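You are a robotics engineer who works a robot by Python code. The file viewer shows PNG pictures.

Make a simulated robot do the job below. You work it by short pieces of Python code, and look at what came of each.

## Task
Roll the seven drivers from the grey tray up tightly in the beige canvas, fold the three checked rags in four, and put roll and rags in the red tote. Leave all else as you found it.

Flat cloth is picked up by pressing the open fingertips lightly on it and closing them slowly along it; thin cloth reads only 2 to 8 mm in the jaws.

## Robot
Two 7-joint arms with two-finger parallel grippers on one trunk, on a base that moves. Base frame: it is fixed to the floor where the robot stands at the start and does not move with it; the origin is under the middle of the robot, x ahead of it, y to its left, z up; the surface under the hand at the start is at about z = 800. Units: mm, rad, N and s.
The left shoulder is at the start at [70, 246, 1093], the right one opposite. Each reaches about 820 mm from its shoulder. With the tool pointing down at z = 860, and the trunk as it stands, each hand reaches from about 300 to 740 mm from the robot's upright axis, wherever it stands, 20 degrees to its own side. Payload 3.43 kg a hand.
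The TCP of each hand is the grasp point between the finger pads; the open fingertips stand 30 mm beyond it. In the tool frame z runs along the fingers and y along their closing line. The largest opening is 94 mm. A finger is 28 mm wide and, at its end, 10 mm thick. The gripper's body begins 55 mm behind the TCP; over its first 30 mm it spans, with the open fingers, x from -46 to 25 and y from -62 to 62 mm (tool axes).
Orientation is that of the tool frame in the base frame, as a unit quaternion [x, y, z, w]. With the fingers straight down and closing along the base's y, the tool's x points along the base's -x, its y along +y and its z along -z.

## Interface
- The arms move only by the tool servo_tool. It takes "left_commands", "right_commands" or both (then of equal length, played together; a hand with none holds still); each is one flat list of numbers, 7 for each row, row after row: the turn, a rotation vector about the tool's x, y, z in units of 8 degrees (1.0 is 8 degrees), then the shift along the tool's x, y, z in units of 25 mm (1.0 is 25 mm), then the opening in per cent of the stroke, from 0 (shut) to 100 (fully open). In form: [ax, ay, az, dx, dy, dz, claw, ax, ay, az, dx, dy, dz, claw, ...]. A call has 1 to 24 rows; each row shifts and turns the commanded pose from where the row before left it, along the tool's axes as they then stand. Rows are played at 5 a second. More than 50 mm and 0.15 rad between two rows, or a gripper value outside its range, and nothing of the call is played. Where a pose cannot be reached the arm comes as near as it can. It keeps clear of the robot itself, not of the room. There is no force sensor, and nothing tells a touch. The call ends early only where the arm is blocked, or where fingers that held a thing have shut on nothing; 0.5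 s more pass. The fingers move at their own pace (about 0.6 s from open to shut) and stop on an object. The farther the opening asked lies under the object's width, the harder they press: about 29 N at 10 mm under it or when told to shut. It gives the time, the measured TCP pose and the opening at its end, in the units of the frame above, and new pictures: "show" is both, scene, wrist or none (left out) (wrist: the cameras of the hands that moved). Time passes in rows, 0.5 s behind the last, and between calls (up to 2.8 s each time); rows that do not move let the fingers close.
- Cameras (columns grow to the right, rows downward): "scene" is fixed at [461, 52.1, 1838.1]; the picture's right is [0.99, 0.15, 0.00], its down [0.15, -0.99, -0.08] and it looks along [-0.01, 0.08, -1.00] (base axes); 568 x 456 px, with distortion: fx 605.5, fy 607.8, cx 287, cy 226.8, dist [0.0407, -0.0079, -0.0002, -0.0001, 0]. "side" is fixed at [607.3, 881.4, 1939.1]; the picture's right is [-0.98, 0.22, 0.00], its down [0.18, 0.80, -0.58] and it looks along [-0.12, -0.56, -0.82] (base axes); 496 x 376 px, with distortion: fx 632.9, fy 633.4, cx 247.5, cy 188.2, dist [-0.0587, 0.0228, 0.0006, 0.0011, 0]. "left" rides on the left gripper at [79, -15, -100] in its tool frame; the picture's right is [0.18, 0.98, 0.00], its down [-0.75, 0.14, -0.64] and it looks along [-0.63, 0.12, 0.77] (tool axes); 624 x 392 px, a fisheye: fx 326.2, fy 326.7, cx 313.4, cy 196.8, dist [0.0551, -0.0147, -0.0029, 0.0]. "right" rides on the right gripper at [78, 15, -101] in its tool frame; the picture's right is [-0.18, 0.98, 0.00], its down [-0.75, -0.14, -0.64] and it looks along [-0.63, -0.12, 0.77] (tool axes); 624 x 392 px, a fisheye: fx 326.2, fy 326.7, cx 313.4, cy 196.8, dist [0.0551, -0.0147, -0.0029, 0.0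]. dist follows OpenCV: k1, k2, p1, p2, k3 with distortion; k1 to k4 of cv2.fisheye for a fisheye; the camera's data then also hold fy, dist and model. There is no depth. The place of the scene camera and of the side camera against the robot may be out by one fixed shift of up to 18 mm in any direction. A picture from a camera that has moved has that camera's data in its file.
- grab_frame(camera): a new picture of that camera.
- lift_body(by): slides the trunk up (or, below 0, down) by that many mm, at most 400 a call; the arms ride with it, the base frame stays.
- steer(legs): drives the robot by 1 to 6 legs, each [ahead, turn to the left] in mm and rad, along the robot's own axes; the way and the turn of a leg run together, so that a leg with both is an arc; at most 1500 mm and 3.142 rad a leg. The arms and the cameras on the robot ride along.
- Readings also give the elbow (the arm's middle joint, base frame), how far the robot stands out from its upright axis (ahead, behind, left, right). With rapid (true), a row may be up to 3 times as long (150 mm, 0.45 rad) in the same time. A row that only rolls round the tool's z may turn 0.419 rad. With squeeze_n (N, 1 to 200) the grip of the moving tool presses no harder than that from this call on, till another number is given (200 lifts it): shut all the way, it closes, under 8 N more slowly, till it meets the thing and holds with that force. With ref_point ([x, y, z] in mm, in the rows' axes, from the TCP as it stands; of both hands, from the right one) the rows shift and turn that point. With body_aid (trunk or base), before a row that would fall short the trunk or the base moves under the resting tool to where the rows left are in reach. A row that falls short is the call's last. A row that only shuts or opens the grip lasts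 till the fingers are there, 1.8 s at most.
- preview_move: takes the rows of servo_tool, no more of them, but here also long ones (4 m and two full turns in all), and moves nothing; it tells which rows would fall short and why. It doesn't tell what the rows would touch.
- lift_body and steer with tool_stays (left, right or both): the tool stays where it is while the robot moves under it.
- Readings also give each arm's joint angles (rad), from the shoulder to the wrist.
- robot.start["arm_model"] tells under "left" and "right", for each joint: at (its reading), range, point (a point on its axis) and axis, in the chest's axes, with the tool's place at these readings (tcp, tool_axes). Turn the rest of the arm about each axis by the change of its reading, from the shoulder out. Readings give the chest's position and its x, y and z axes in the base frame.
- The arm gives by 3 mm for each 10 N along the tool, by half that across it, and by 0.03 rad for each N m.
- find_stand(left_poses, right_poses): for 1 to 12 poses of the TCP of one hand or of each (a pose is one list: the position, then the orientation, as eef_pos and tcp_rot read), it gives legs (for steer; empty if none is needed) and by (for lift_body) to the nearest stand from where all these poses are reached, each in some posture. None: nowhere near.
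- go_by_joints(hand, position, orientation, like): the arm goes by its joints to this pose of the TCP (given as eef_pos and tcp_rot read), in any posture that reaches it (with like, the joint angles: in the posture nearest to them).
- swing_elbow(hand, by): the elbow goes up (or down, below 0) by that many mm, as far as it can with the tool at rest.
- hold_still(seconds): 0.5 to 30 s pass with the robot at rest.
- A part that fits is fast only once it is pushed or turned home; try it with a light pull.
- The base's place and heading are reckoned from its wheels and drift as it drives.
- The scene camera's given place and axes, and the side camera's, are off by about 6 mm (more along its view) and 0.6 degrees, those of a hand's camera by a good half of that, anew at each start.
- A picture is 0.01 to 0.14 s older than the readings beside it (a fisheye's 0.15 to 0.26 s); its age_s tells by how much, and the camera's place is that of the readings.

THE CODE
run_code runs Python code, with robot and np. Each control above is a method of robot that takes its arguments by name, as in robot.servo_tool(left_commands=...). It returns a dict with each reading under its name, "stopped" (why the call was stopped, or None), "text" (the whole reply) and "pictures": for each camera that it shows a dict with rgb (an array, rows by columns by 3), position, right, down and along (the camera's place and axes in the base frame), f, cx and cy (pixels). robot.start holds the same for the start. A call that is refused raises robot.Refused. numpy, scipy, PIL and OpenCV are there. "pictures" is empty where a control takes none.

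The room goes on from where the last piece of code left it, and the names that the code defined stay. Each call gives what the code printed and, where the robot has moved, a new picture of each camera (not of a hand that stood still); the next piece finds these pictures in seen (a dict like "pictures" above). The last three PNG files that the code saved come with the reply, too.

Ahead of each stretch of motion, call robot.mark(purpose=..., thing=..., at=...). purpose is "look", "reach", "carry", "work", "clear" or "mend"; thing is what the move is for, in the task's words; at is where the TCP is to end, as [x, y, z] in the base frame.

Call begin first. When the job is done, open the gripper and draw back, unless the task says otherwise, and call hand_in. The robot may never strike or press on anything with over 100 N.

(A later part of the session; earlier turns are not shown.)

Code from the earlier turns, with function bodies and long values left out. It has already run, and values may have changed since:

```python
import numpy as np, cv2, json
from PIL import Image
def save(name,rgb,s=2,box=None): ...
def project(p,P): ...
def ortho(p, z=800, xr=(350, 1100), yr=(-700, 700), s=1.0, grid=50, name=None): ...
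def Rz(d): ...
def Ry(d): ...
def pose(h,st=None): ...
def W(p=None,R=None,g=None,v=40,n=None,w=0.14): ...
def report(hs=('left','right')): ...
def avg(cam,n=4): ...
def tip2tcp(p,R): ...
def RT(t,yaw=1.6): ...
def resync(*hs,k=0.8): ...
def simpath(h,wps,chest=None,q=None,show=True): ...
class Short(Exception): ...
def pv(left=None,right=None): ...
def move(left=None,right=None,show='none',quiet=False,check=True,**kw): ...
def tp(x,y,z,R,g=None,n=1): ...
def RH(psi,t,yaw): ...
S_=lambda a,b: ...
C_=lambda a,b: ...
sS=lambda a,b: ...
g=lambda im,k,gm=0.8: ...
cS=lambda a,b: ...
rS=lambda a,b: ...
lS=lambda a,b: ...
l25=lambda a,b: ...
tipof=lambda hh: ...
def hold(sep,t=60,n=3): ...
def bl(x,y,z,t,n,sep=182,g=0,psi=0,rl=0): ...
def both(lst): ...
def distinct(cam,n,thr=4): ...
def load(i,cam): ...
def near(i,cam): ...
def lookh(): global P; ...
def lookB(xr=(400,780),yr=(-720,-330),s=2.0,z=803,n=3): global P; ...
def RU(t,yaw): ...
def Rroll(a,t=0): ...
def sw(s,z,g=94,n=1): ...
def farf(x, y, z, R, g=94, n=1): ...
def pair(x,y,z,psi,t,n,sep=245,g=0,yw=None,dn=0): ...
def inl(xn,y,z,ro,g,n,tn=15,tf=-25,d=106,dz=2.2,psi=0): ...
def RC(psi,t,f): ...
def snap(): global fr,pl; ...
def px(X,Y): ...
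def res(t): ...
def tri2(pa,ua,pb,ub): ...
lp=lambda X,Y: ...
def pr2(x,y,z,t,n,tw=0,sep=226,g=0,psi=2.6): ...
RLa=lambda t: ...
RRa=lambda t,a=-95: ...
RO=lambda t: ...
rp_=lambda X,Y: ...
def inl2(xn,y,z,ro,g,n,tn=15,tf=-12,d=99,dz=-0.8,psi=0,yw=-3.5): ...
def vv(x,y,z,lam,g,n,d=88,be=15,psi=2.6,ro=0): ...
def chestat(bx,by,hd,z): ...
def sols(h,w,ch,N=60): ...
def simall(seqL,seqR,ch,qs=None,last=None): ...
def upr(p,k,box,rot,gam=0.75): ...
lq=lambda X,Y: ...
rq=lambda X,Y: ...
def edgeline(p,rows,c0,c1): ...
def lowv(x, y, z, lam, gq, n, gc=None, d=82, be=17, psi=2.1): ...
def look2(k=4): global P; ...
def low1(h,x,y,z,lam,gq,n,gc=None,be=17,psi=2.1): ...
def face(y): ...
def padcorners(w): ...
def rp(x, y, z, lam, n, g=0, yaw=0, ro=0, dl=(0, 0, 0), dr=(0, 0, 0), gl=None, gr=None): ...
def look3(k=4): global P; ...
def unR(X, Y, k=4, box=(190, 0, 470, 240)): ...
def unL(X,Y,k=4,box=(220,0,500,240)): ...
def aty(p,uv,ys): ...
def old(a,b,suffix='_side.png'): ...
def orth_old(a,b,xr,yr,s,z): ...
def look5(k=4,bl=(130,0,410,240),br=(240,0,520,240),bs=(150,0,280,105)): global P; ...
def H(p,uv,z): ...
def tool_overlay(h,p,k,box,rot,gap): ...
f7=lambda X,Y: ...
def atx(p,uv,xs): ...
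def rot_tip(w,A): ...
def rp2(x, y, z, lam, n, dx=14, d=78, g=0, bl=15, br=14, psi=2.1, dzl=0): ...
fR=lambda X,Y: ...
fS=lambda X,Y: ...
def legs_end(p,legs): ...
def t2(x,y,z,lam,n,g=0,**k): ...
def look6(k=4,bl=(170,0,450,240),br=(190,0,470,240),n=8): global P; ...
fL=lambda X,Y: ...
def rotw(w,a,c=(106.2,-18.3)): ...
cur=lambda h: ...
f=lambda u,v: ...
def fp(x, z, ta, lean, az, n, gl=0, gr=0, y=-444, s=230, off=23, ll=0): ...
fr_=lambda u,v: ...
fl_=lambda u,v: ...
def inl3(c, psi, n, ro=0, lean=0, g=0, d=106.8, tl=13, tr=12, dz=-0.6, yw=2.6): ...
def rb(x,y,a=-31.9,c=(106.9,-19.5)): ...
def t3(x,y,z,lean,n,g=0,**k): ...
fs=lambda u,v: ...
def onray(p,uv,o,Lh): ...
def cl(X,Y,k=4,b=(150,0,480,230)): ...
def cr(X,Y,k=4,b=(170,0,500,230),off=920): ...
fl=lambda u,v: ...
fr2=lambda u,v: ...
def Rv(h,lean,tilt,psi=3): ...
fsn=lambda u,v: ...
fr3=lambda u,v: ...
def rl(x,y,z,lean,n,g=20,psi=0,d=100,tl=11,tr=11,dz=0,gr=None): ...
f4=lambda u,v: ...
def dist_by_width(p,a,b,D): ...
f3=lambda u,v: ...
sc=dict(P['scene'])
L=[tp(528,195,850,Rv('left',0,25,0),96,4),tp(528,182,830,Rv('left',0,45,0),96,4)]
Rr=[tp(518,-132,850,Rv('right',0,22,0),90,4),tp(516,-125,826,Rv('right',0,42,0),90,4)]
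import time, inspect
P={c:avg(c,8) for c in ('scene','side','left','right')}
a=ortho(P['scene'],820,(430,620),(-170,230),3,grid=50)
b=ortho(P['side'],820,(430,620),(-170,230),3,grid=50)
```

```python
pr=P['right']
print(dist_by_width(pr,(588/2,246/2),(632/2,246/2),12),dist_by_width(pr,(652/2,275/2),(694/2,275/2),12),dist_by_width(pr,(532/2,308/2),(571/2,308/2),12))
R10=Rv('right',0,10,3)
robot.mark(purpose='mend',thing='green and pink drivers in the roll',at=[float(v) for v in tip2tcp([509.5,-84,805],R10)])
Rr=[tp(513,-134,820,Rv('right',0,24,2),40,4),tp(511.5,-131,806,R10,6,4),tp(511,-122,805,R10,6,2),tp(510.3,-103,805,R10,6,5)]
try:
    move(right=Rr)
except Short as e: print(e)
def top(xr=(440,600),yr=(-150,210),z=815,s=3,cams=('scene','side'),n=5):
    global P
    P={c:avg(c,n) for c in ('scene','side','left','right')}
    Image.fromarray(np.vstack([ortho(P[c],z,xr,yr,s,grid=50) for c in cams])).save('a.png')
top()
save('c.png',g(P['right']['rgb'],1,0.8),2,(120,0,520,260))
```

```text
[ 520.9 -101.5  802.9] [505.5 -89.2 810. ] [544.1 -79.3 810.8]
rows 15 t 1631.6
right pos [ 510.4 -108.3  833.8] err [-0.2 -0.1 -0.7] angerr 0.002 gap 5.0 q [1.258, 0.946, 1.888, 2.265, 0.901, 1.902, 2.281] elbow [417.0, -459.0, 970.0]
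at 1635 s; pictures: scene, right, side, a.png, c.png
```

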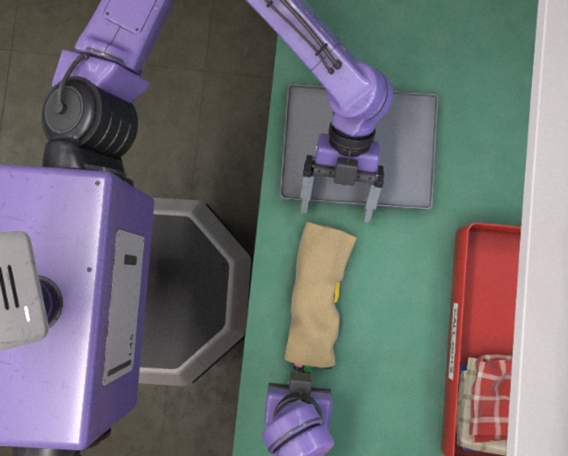

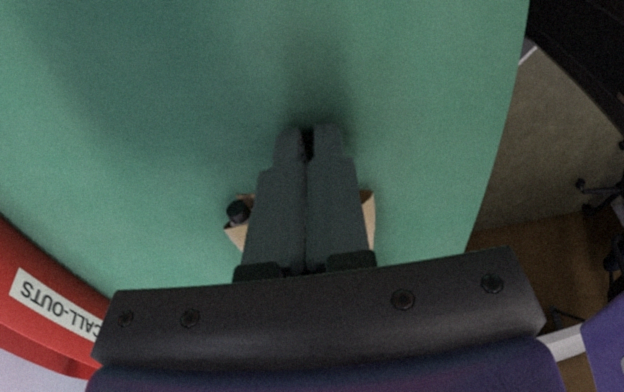

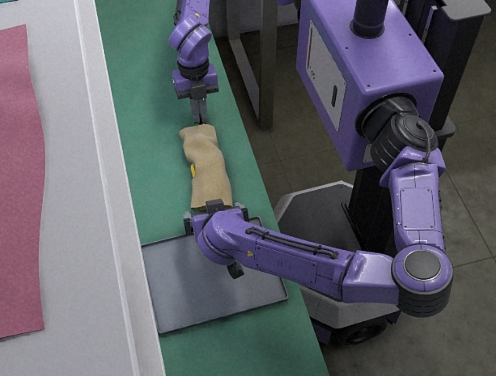

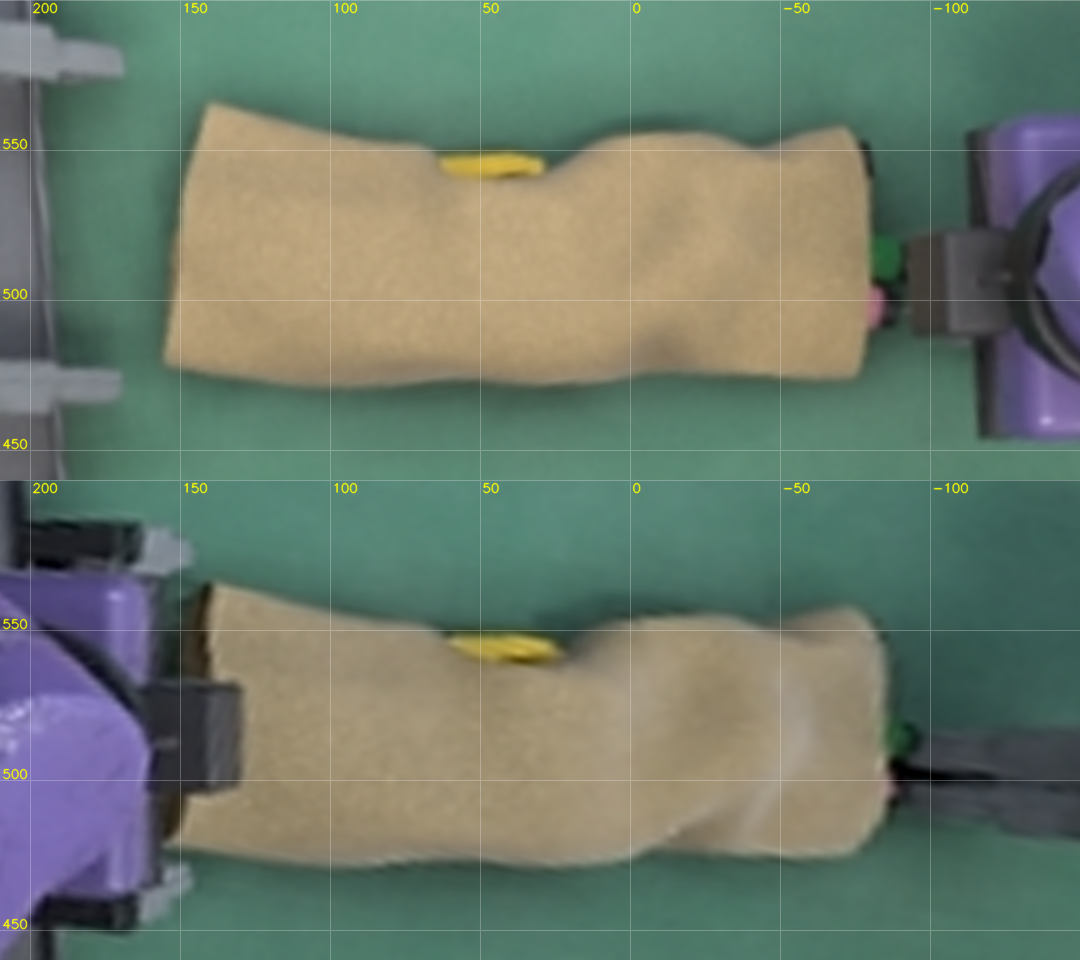

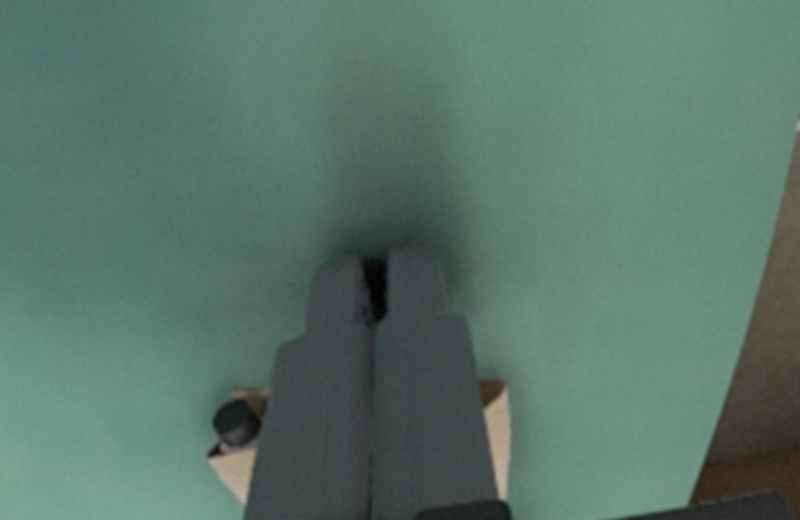

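```python
try:
    move(right=[tp(511,-83,805,R10,6,6)])
except Short as e: print(e)
top()
save('b.png',g(P['left']['rgb'],1,0.7),4,(190,60,420,220))
```

```text
rows 6 t 1636.2
right pos [511.8 -87.9 834.2] err [ 0.5  0.3 -0.3] angerr 0.002 gap 5.0 q [1.274, 0.867, 1.873, 2.231, 0.88, 1.913, 2.318] elbow [431.0, -442.0, 967.0]
at 1642 s; pictures: scene, right, side, a.png, b.png
```

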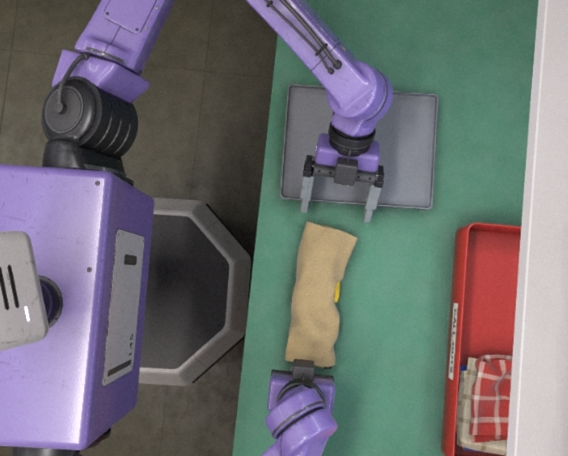

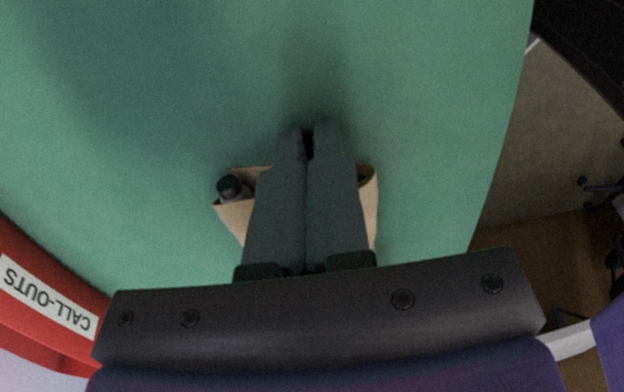

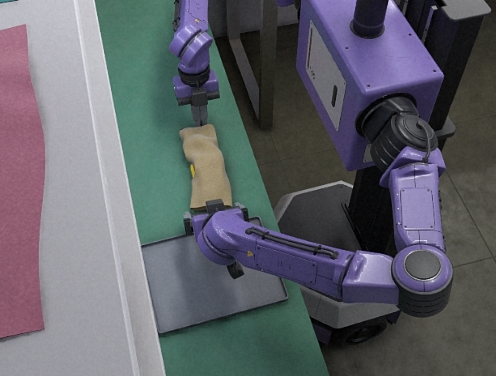

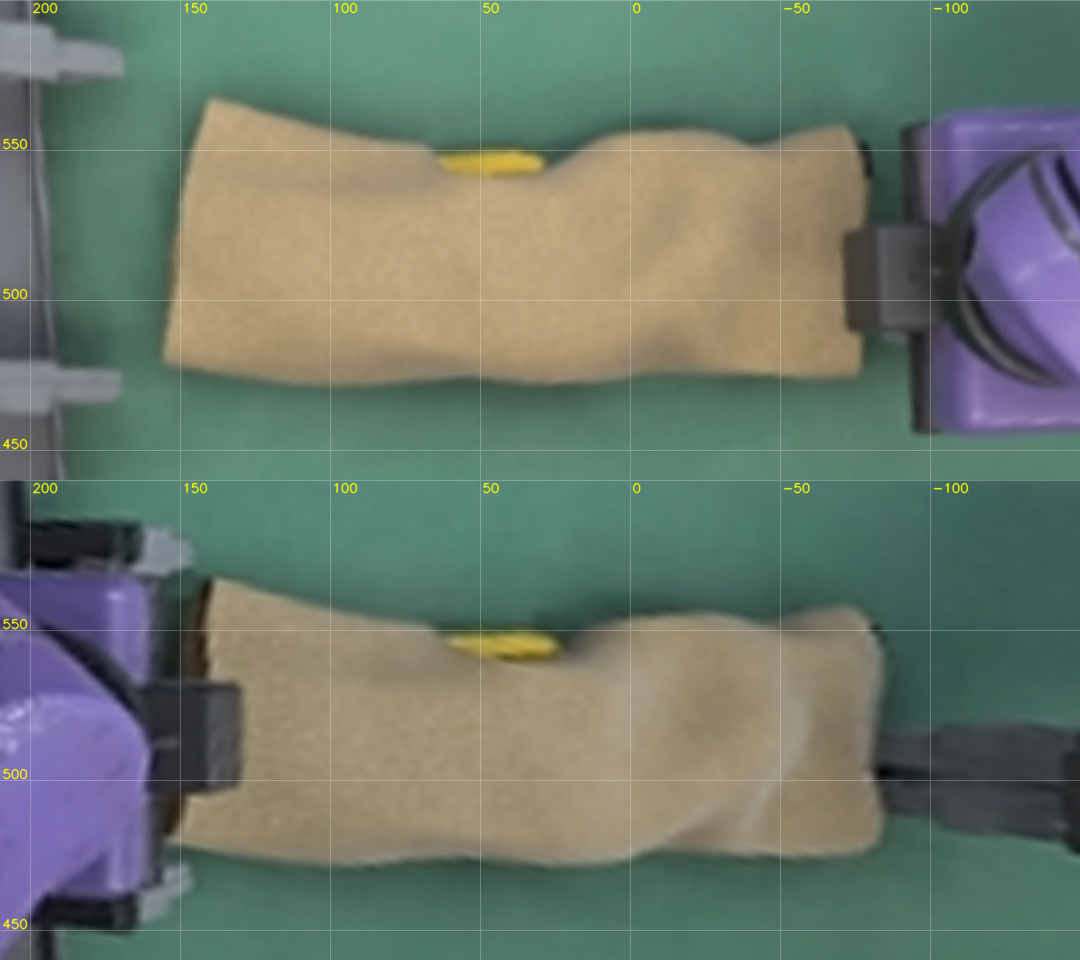

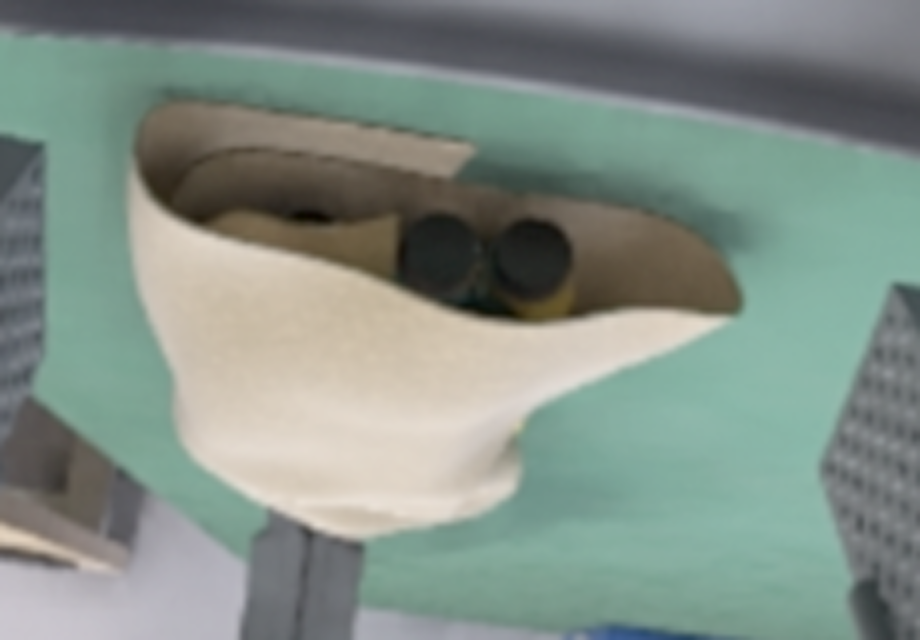

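```python
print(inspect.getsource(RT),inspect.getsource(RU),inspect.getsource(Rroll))
RY=lambda a,t=0: Rz(a)@RU(0,0)@Ry(-t)
print(RY(93)[:,0])
Rr=[tp(512,-92,812,R10,6,2),tp(522,-92,850,RY(18,6),6,4),tp(550,-45,865,RY(55,2),6,5),tp(566,5,848,RY(93,0),6,5)]
print(pv(None,Rr))
print(robot.start['arm_model']['right'] if False else [j['range'] for j in robot.start['arm_model']['right']['joints']] if 'joints' in robot.start['arm_model']['right'] else robot.start['arm_model']['right'].keys())
```

```text
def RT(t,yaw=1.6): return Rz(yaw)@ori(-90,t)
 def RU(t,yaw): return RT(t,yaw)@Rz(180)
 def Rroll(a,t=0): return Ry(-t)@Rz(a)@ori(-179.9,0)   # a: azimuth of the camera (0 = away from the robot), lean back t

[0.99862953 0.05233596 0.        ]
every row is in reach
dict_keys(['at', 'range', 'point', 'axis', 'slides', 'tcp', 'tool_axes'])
at 1646 s; pictures: scene, side
```

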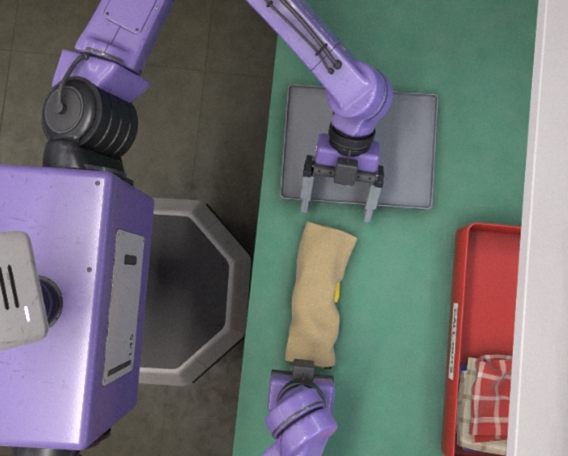

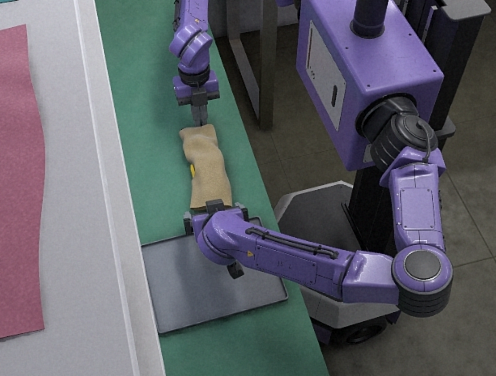

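```python
robot.mark(purpose='mend',thing='yellow driver showing through the canvas',at=[566,5,878])
try:
    move(right=Rr)
except Short as e: print(e)
resync('right',k=1)
P={c:avg(c,8) for c in ('left','right')}
save('c.png',g(P['right']['rgb'],1,0.8)[::-1,::-1],4,(150,130,470,370))
Image.fromarray(g(ortho(P['right'],812,(470,610),(-90,170),4,grid=20),1,0.8)).save('a.png')
```

```text
rows 16 t 1650.5
right pos [567.1   5.7 877.4] err [ 1.1  0.7 -0.6] angerr 0.005 gap 5.0 q [1.672, 0.412, 1.595, 1.765, 1.03, 1.972, 0.744] elbow [495.0, -323.0, 1049.0]
at 1655 s; pictures: scene, right, side, c.png, a.png
```

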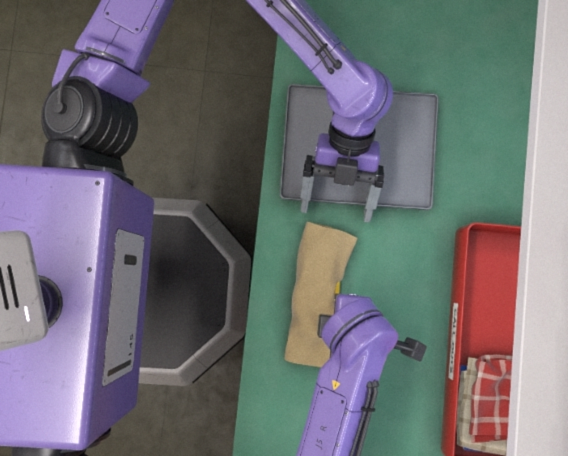

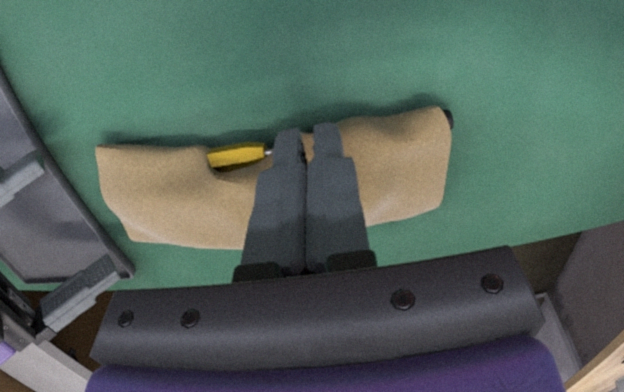

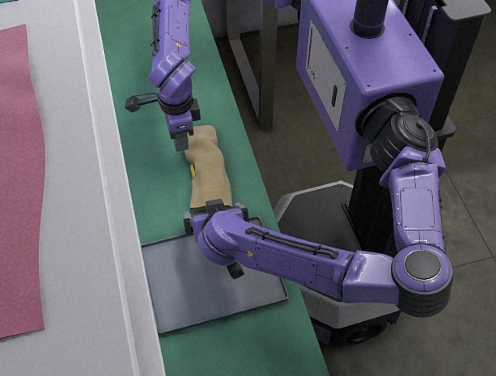

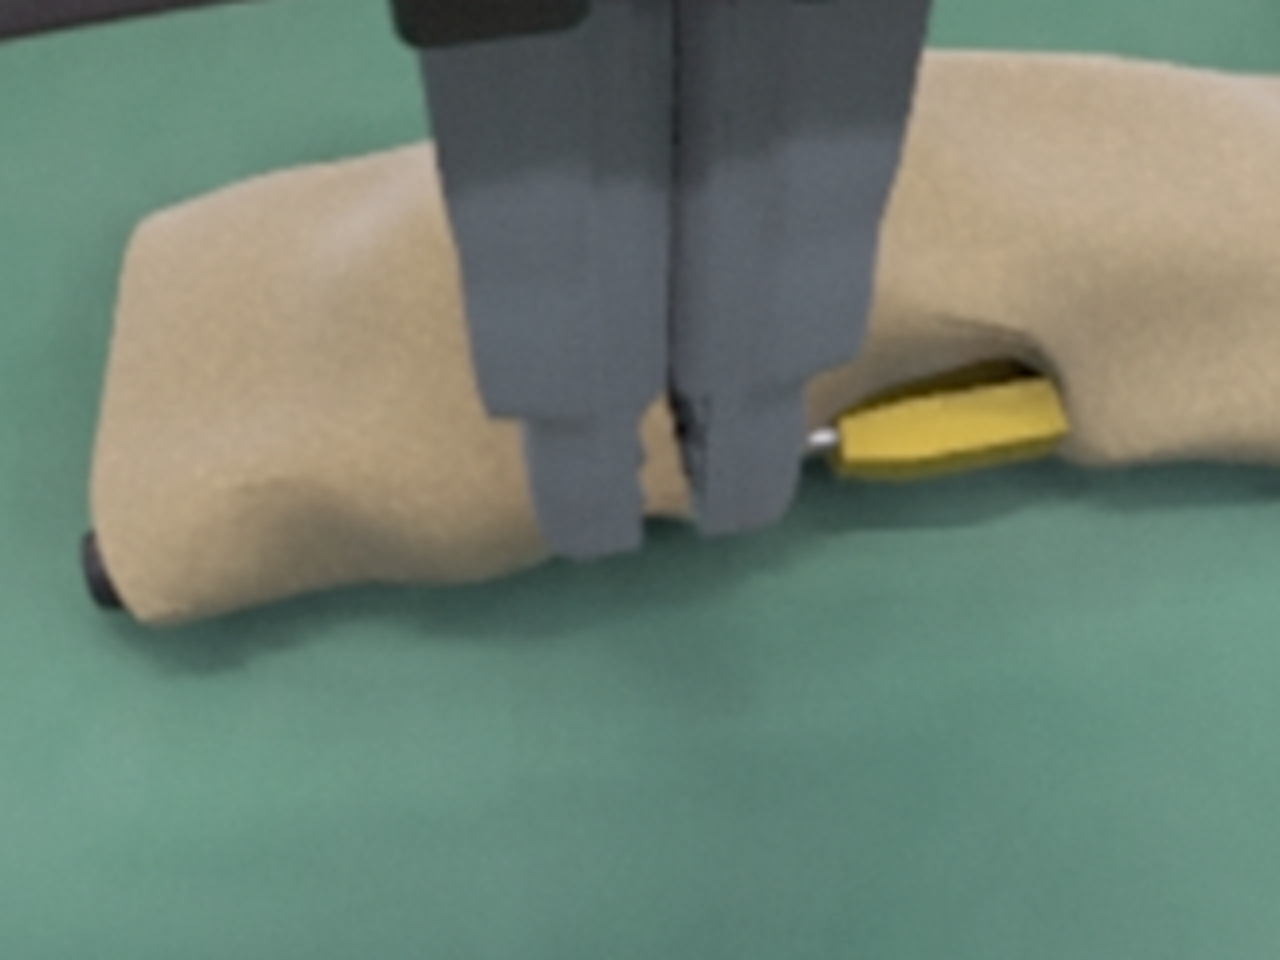

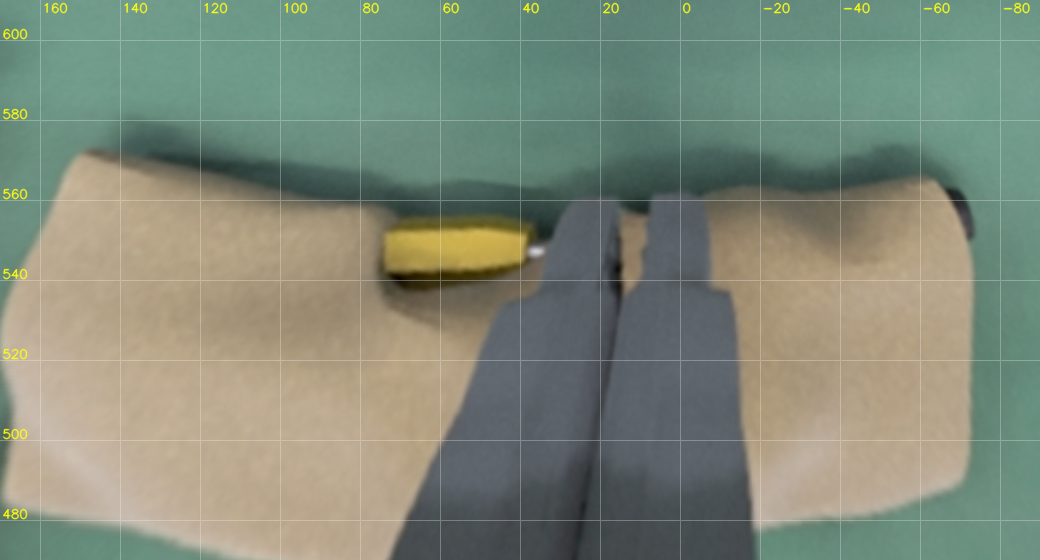

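```python
pl=P['left'];p0,R0=pose('left')
outs=[]
for sy in (1,-1):
    xs=np.arange(-25,25,0.125);zs=np.arange(-30,40,0.125)
    X,Z=np.meshgrid(xs,zs)
    pts=p0+np.c_[X.ravel(),np.full(X.size,sy*47.0),Z.ravel()]@R0.T
    uv=project(pl,pts).astype(np.float32)
    im=cv2.remap(np.ascontiguousarray(g(pl['rgb'],1,0.7)),uv[:,0].reshape(X.shape),uv[:,1].reshape(X.shape),cv2.INTER_CUBIC)
    for v in range(-20,25,10): cv2.line(im,(int((v+25)*8),0),(int((v+25)*8),560),(255,255,0),1)
    for v in range(-20,40,10): cv2.line(im,(0,int((v+30)*8)),(400,int((v+30)*8)),(255,255,0),1)
    outs.append(im)
Image.fromarray(np.hstack(outs)).save('a.png')
pr=P['right']
f=lambda u,v:(623-(150+u/4)+0.375,391-(130+v/4)+0.375)
for z in (808,812,816): print(z,H(pr,f(835,437),z),H(pr,f(812,440),z),H(pr,f(1060,410),z))
print(dist_by_width(pr,f(1000,362),f(1010,449),15),dist_by_width(pr,f(838,412),f(838,470),11))
```

```text
808 [545.0, 39.0, 808.0] [545.0, 35.0, 808.0] [546.0, 76.0, 808.0]
812 [548.0, 38.0, 812.0] [548.0, 34.0, 812.0] [548.0, 74.0, 812.0]
816 [550.0, 37.0, 816.0] [550.0, 33.0, 816.0] [551.0, 72.0, 816.0]
[533.7  74.2 791.5] [520.4  50.9 764.8]
at 1655 s; pictures: a.png
```

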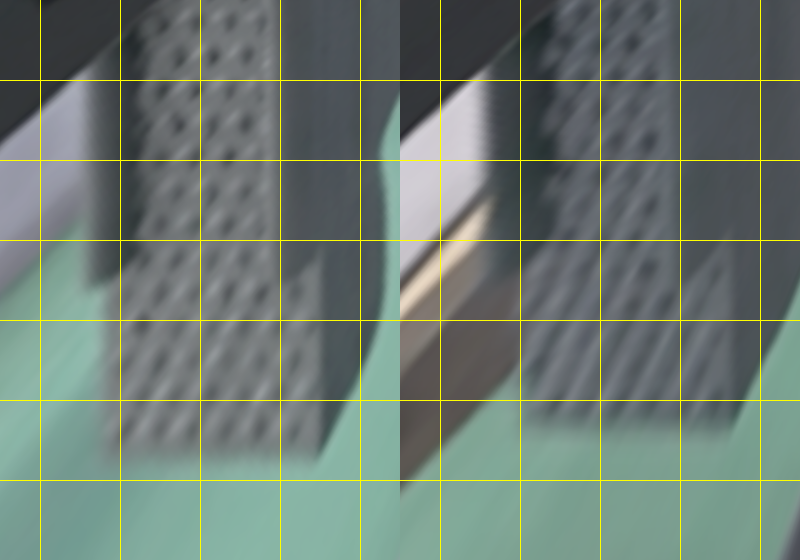

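```python
Rp=RY(96)
robot.mark(purpose='mend',thing='yellow driver showing through the canvas',at=[563,40,834])
Rr=[tp(576,17,826,RY(95),4,3),tp(576,20,807,Rp,4,3),tp(570,21,804.3,Rp,4,2),tp(563.8,22,804,Rp,4,3),tp(563.3,34,804,Rp,4,5)]
try:
    move(right=Rr)
except Short as e: print(e)
def lookY(n=6):
    global P
    P={c:avg(c,n) for c in ('left','right')}
    a=cv2.resize(np.ascontiguousarray(g(P['right']['rgb'],1,0.75)[60:240,90:500][::-1,::-1]),None,fx=3,fy=3,interpolation=cv2.INTER_CUBIC)
    b=cv2.resize(np.ascontiguousarray(g(P['left']['rgb'],1,0.7)[50:220,100:510][::-1,::-1]),None,fx=3,fy=3,interpolation=cv2.INTER_CUBIC)
    Image.fromarray(np.vstack([a,b])).save('c.png')
lookY()
```

```text
rows 16 t 1659.7
right pos [563.2  33.2 833.8] err [-0.1 -0.8 -0.2] angerr 0.005 gap 4.3 q [1.599, 0.323, 1.552, 1.709, 0.991, 1.892, 0.763] elbow [501.0, -297.0, 1028.0]
at 1663 s; pictures: scene, right, side, c.png
```

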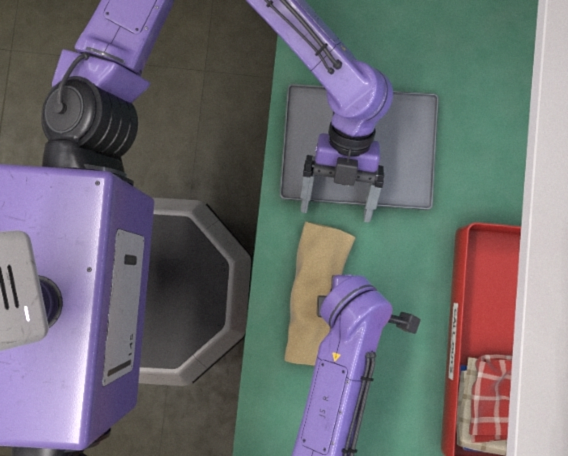

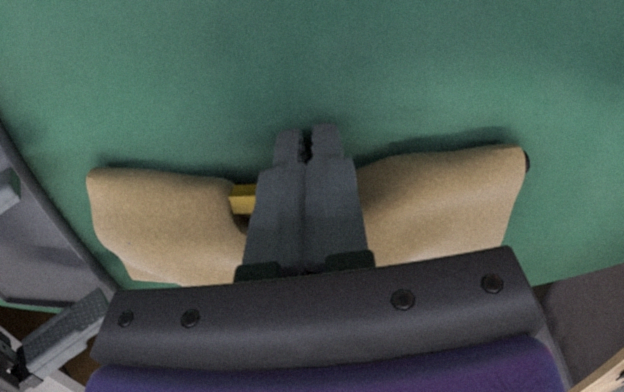

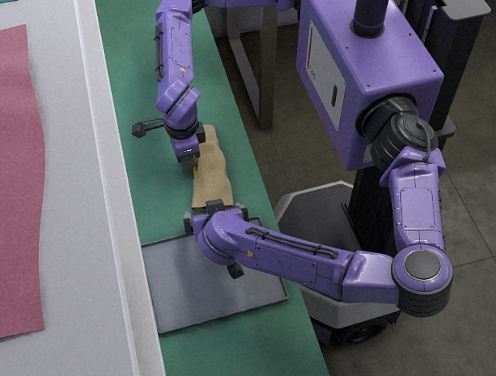

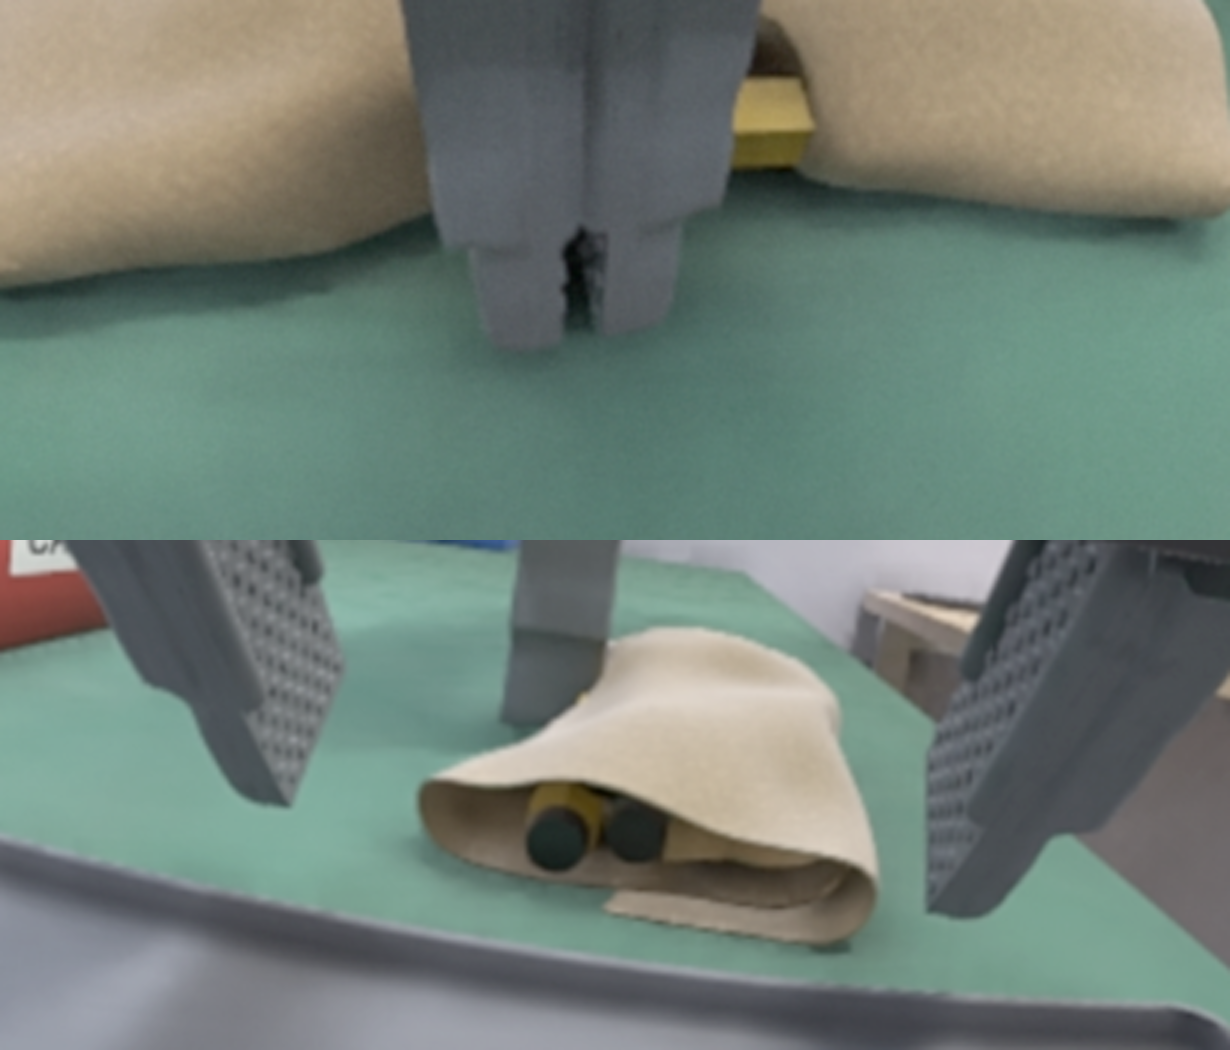

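```python
try:
    move(right=[tp(561.5,58,804,Rp,4,9)])
except Short as e: print(e)
lookY()
```

```text
rows 9 t 1669.1
right pos [561.6  57.8 834.6] err [ 0.1 -0.2  0.6] angerr 0.005 gap 4.3 q [1.6, 0.241, 1.553, 1.637, 0.993, 1.894, 0.773] elbow [503.0, -273.0, 1028.0]
at 1669 s; pictures: scene, right, side, c.png
```

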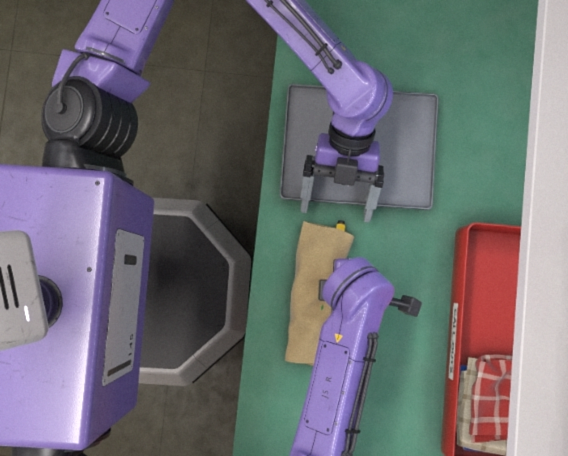

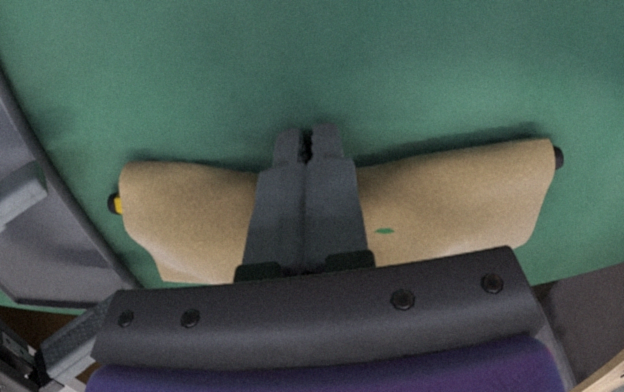

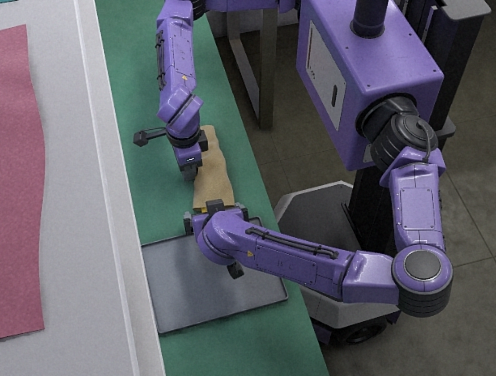

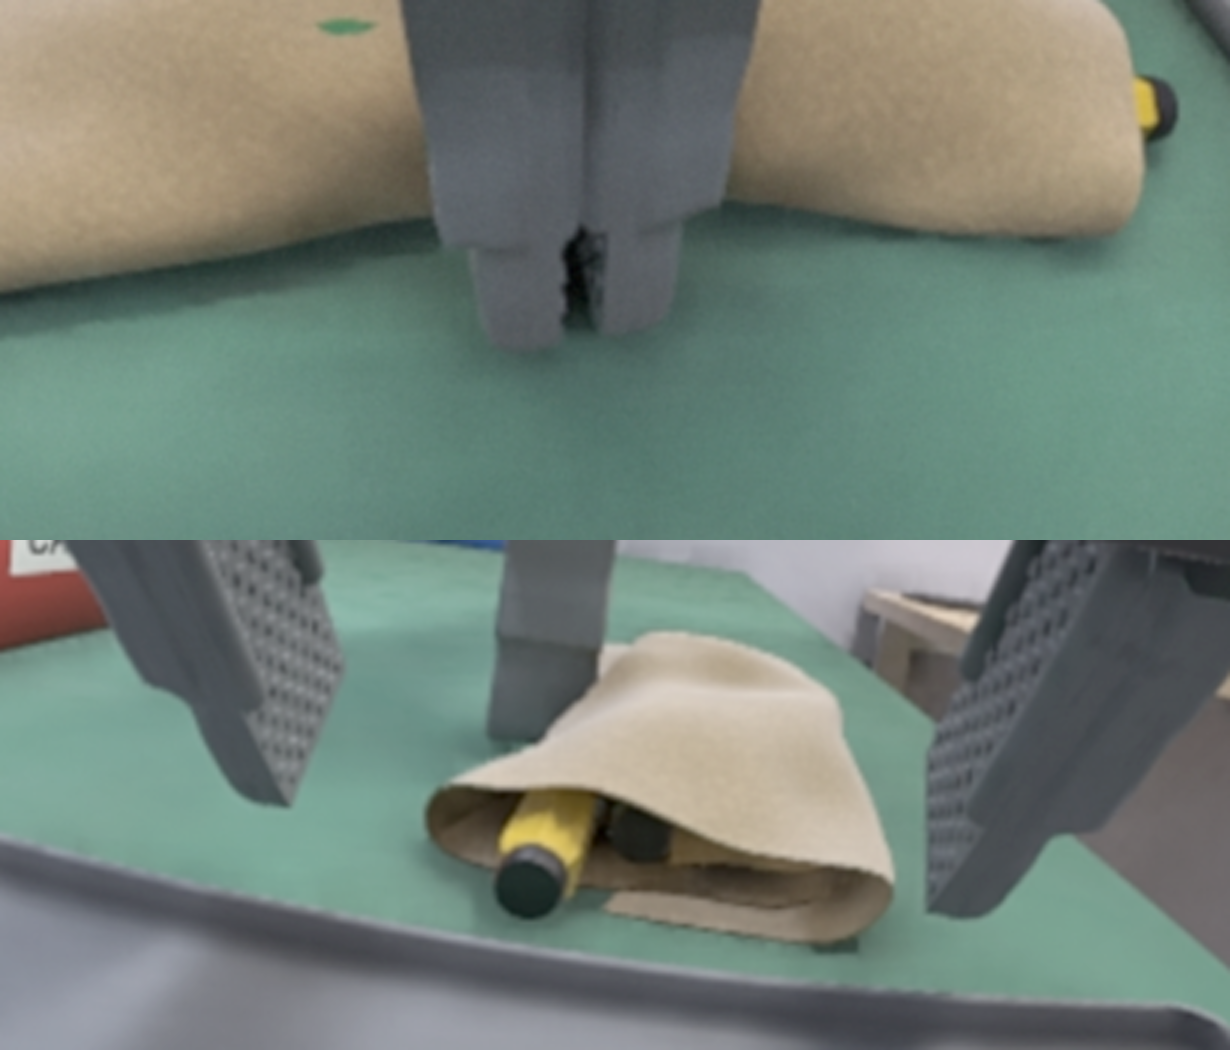

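```python
try:
    move(right=[tp(561,67,804,Rp,4,5),tp(567,66,804.5,Rp,4,2),tp(578,55,806,Rp,4,2),tp(590,32,825,RY(93),4,3)])
except Short as e: print(e)
lookY()
Image.fromarray(g(ortho(P['right'],812,(470,610),(-90,200),4,grid=20),1,0.8)).save('a.png')
```

```text
rows 12 t 1672.1
right pos [589.8  32.  854.9] err [-0.2  0.  -0.1] angerr 0.003 gap 4.5 q [1.642, 0.307, 1.56, 1.611, 1.023, 1.92, 0.716] elbow [501.0, -292.0, 1040.0]
at 1672 s; pictures: scene, right, side, c.png, a.png
```

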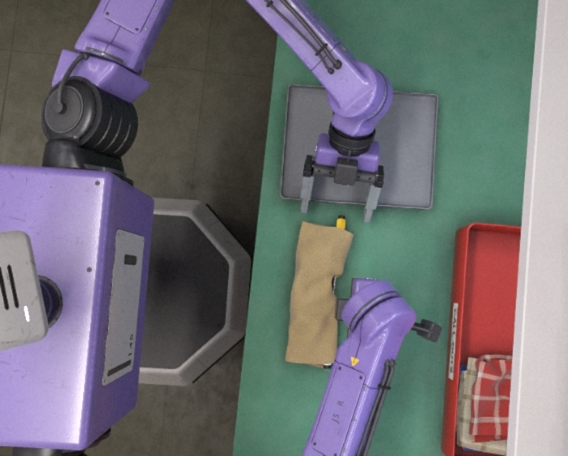

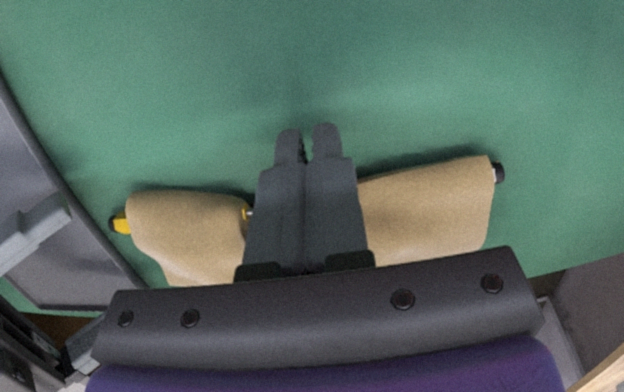

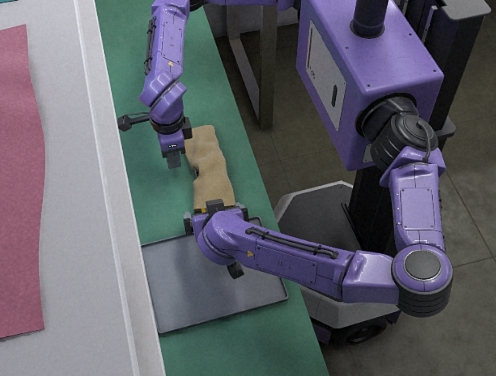

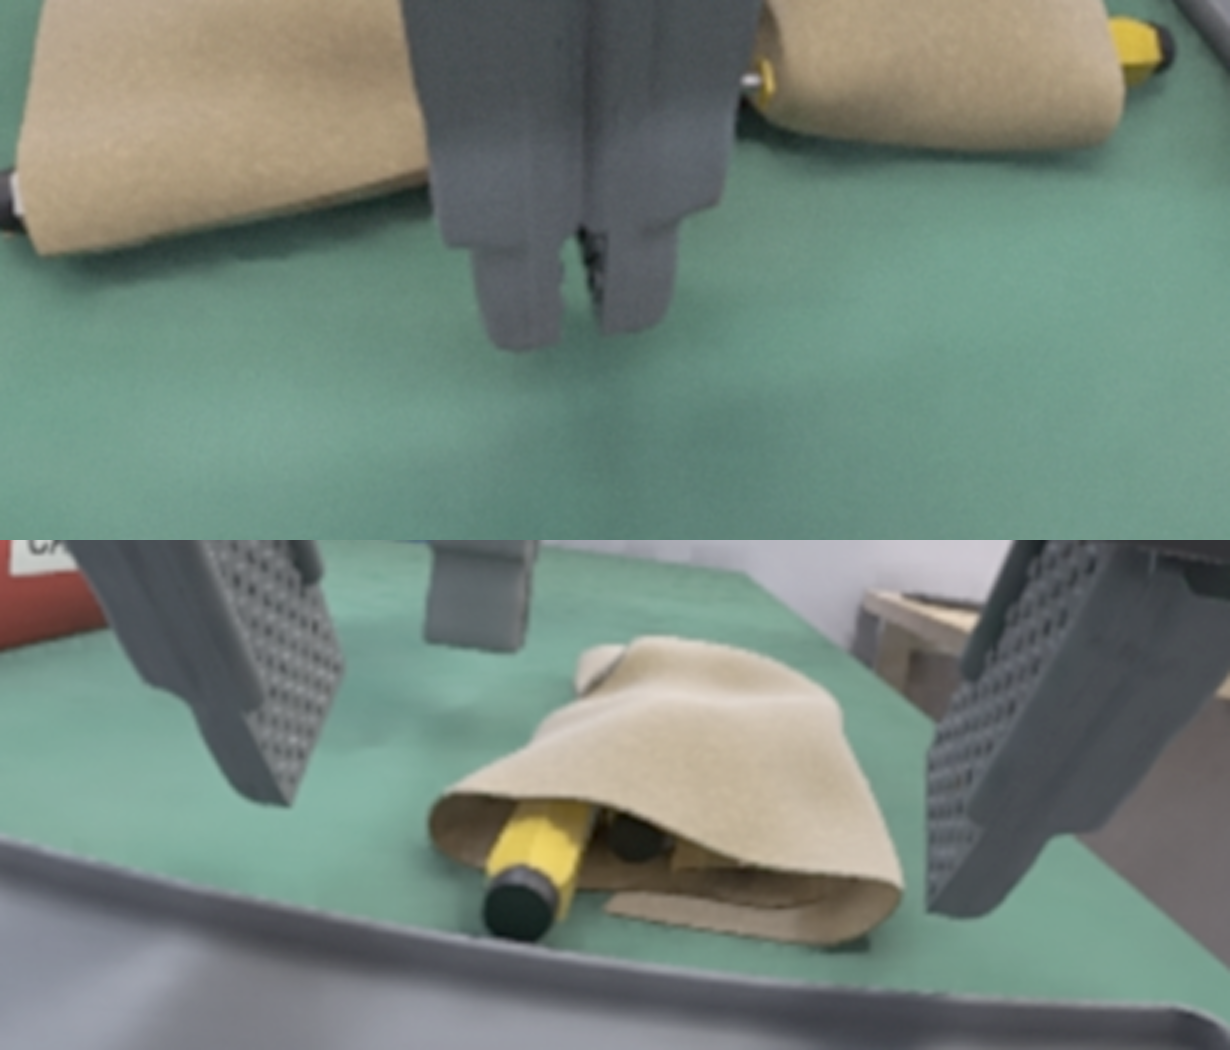

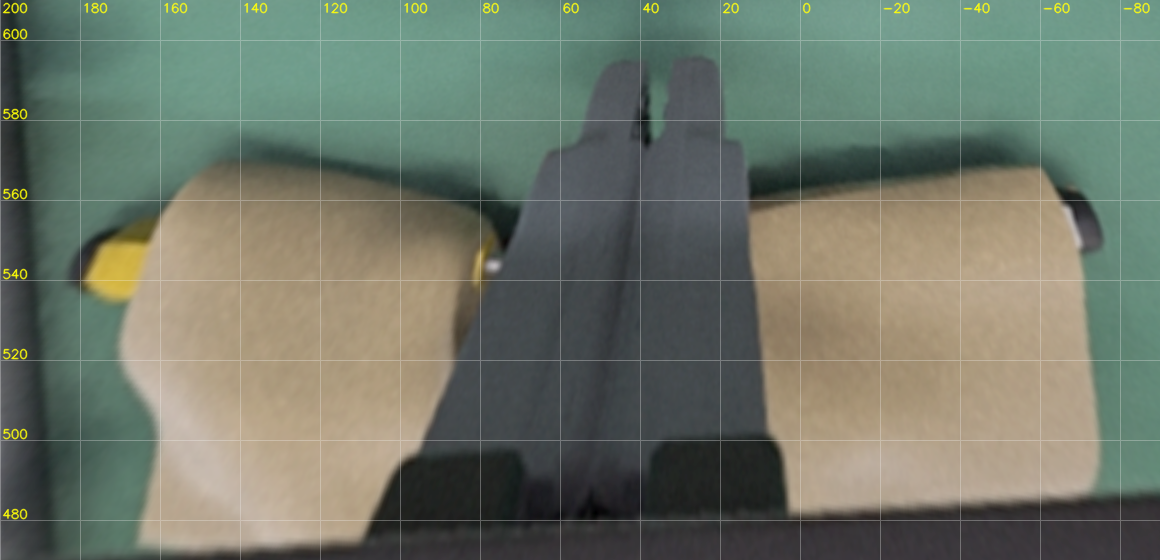

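```python
cap=tri2(P['left'],(336,97.5),P['right'],(110.5,224));print(cap, dist_by_width(P['left'],(509.3-482/3,97.5),(509.3-552/3,97.5),12))
print([H(P['right'],(499.3-762/3,239.3-80/3),z) for z in (809,812,815)])
cx=float(cap[0][0])
robot.mark(purpose='mend',thing='yellow driver showing through the canvas',at=[cx,178,834])
L=[tp(537,184,838,Rv('left',0,24,3),60,4),tp(cx,180,826,Rv('left',0,7,3),34,4),tp(cx,178,810,Rv('left',0,4,3),30,3),tp(cx,177.5,804,Rv('left',0,4,3),30,2)]
Rr=[tp(594,36,836,RY(93),50,4),tp(596,40,842,RY(93),94,4),W(n=5)]
print(pv(L,Rr))
if abs(cx-543)<6:
    try:
        move(left=L,right=Rr)
    except Short as e: print(e)
    lookY()
```

```text
(array([540.9, 183.8, 807.9]), np.float64(1.4)) [542.4 172.2 803. ]
[[541.0, 80.0, 809.0], [544.0, 79.0, 812.0], [547.0, 78.0, 815.0]]
every row is in reach
rows 13 t 1675.0
left pos [540.2 179.9 834.7] err [-0.6  0.3  0.8] angerr 0.004 gap 31.0 q [2.138, 0.831, 0.963, 2.066, -0.862, -1.419, -0.134] elbow [341.0, 446.0, 1120.1]
right pos [596.2  40.  871.9] err [ 0.2  0.  -0.1] angerr 0.005 gap 94.1 q [1.677, 0.271, 1.566, 1.553, 1.042, 1.948, 0.681] elbow [501.0, -282.0, 1050.0]
at 1675 s; pictures: scene, right, left, side, c.png
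```

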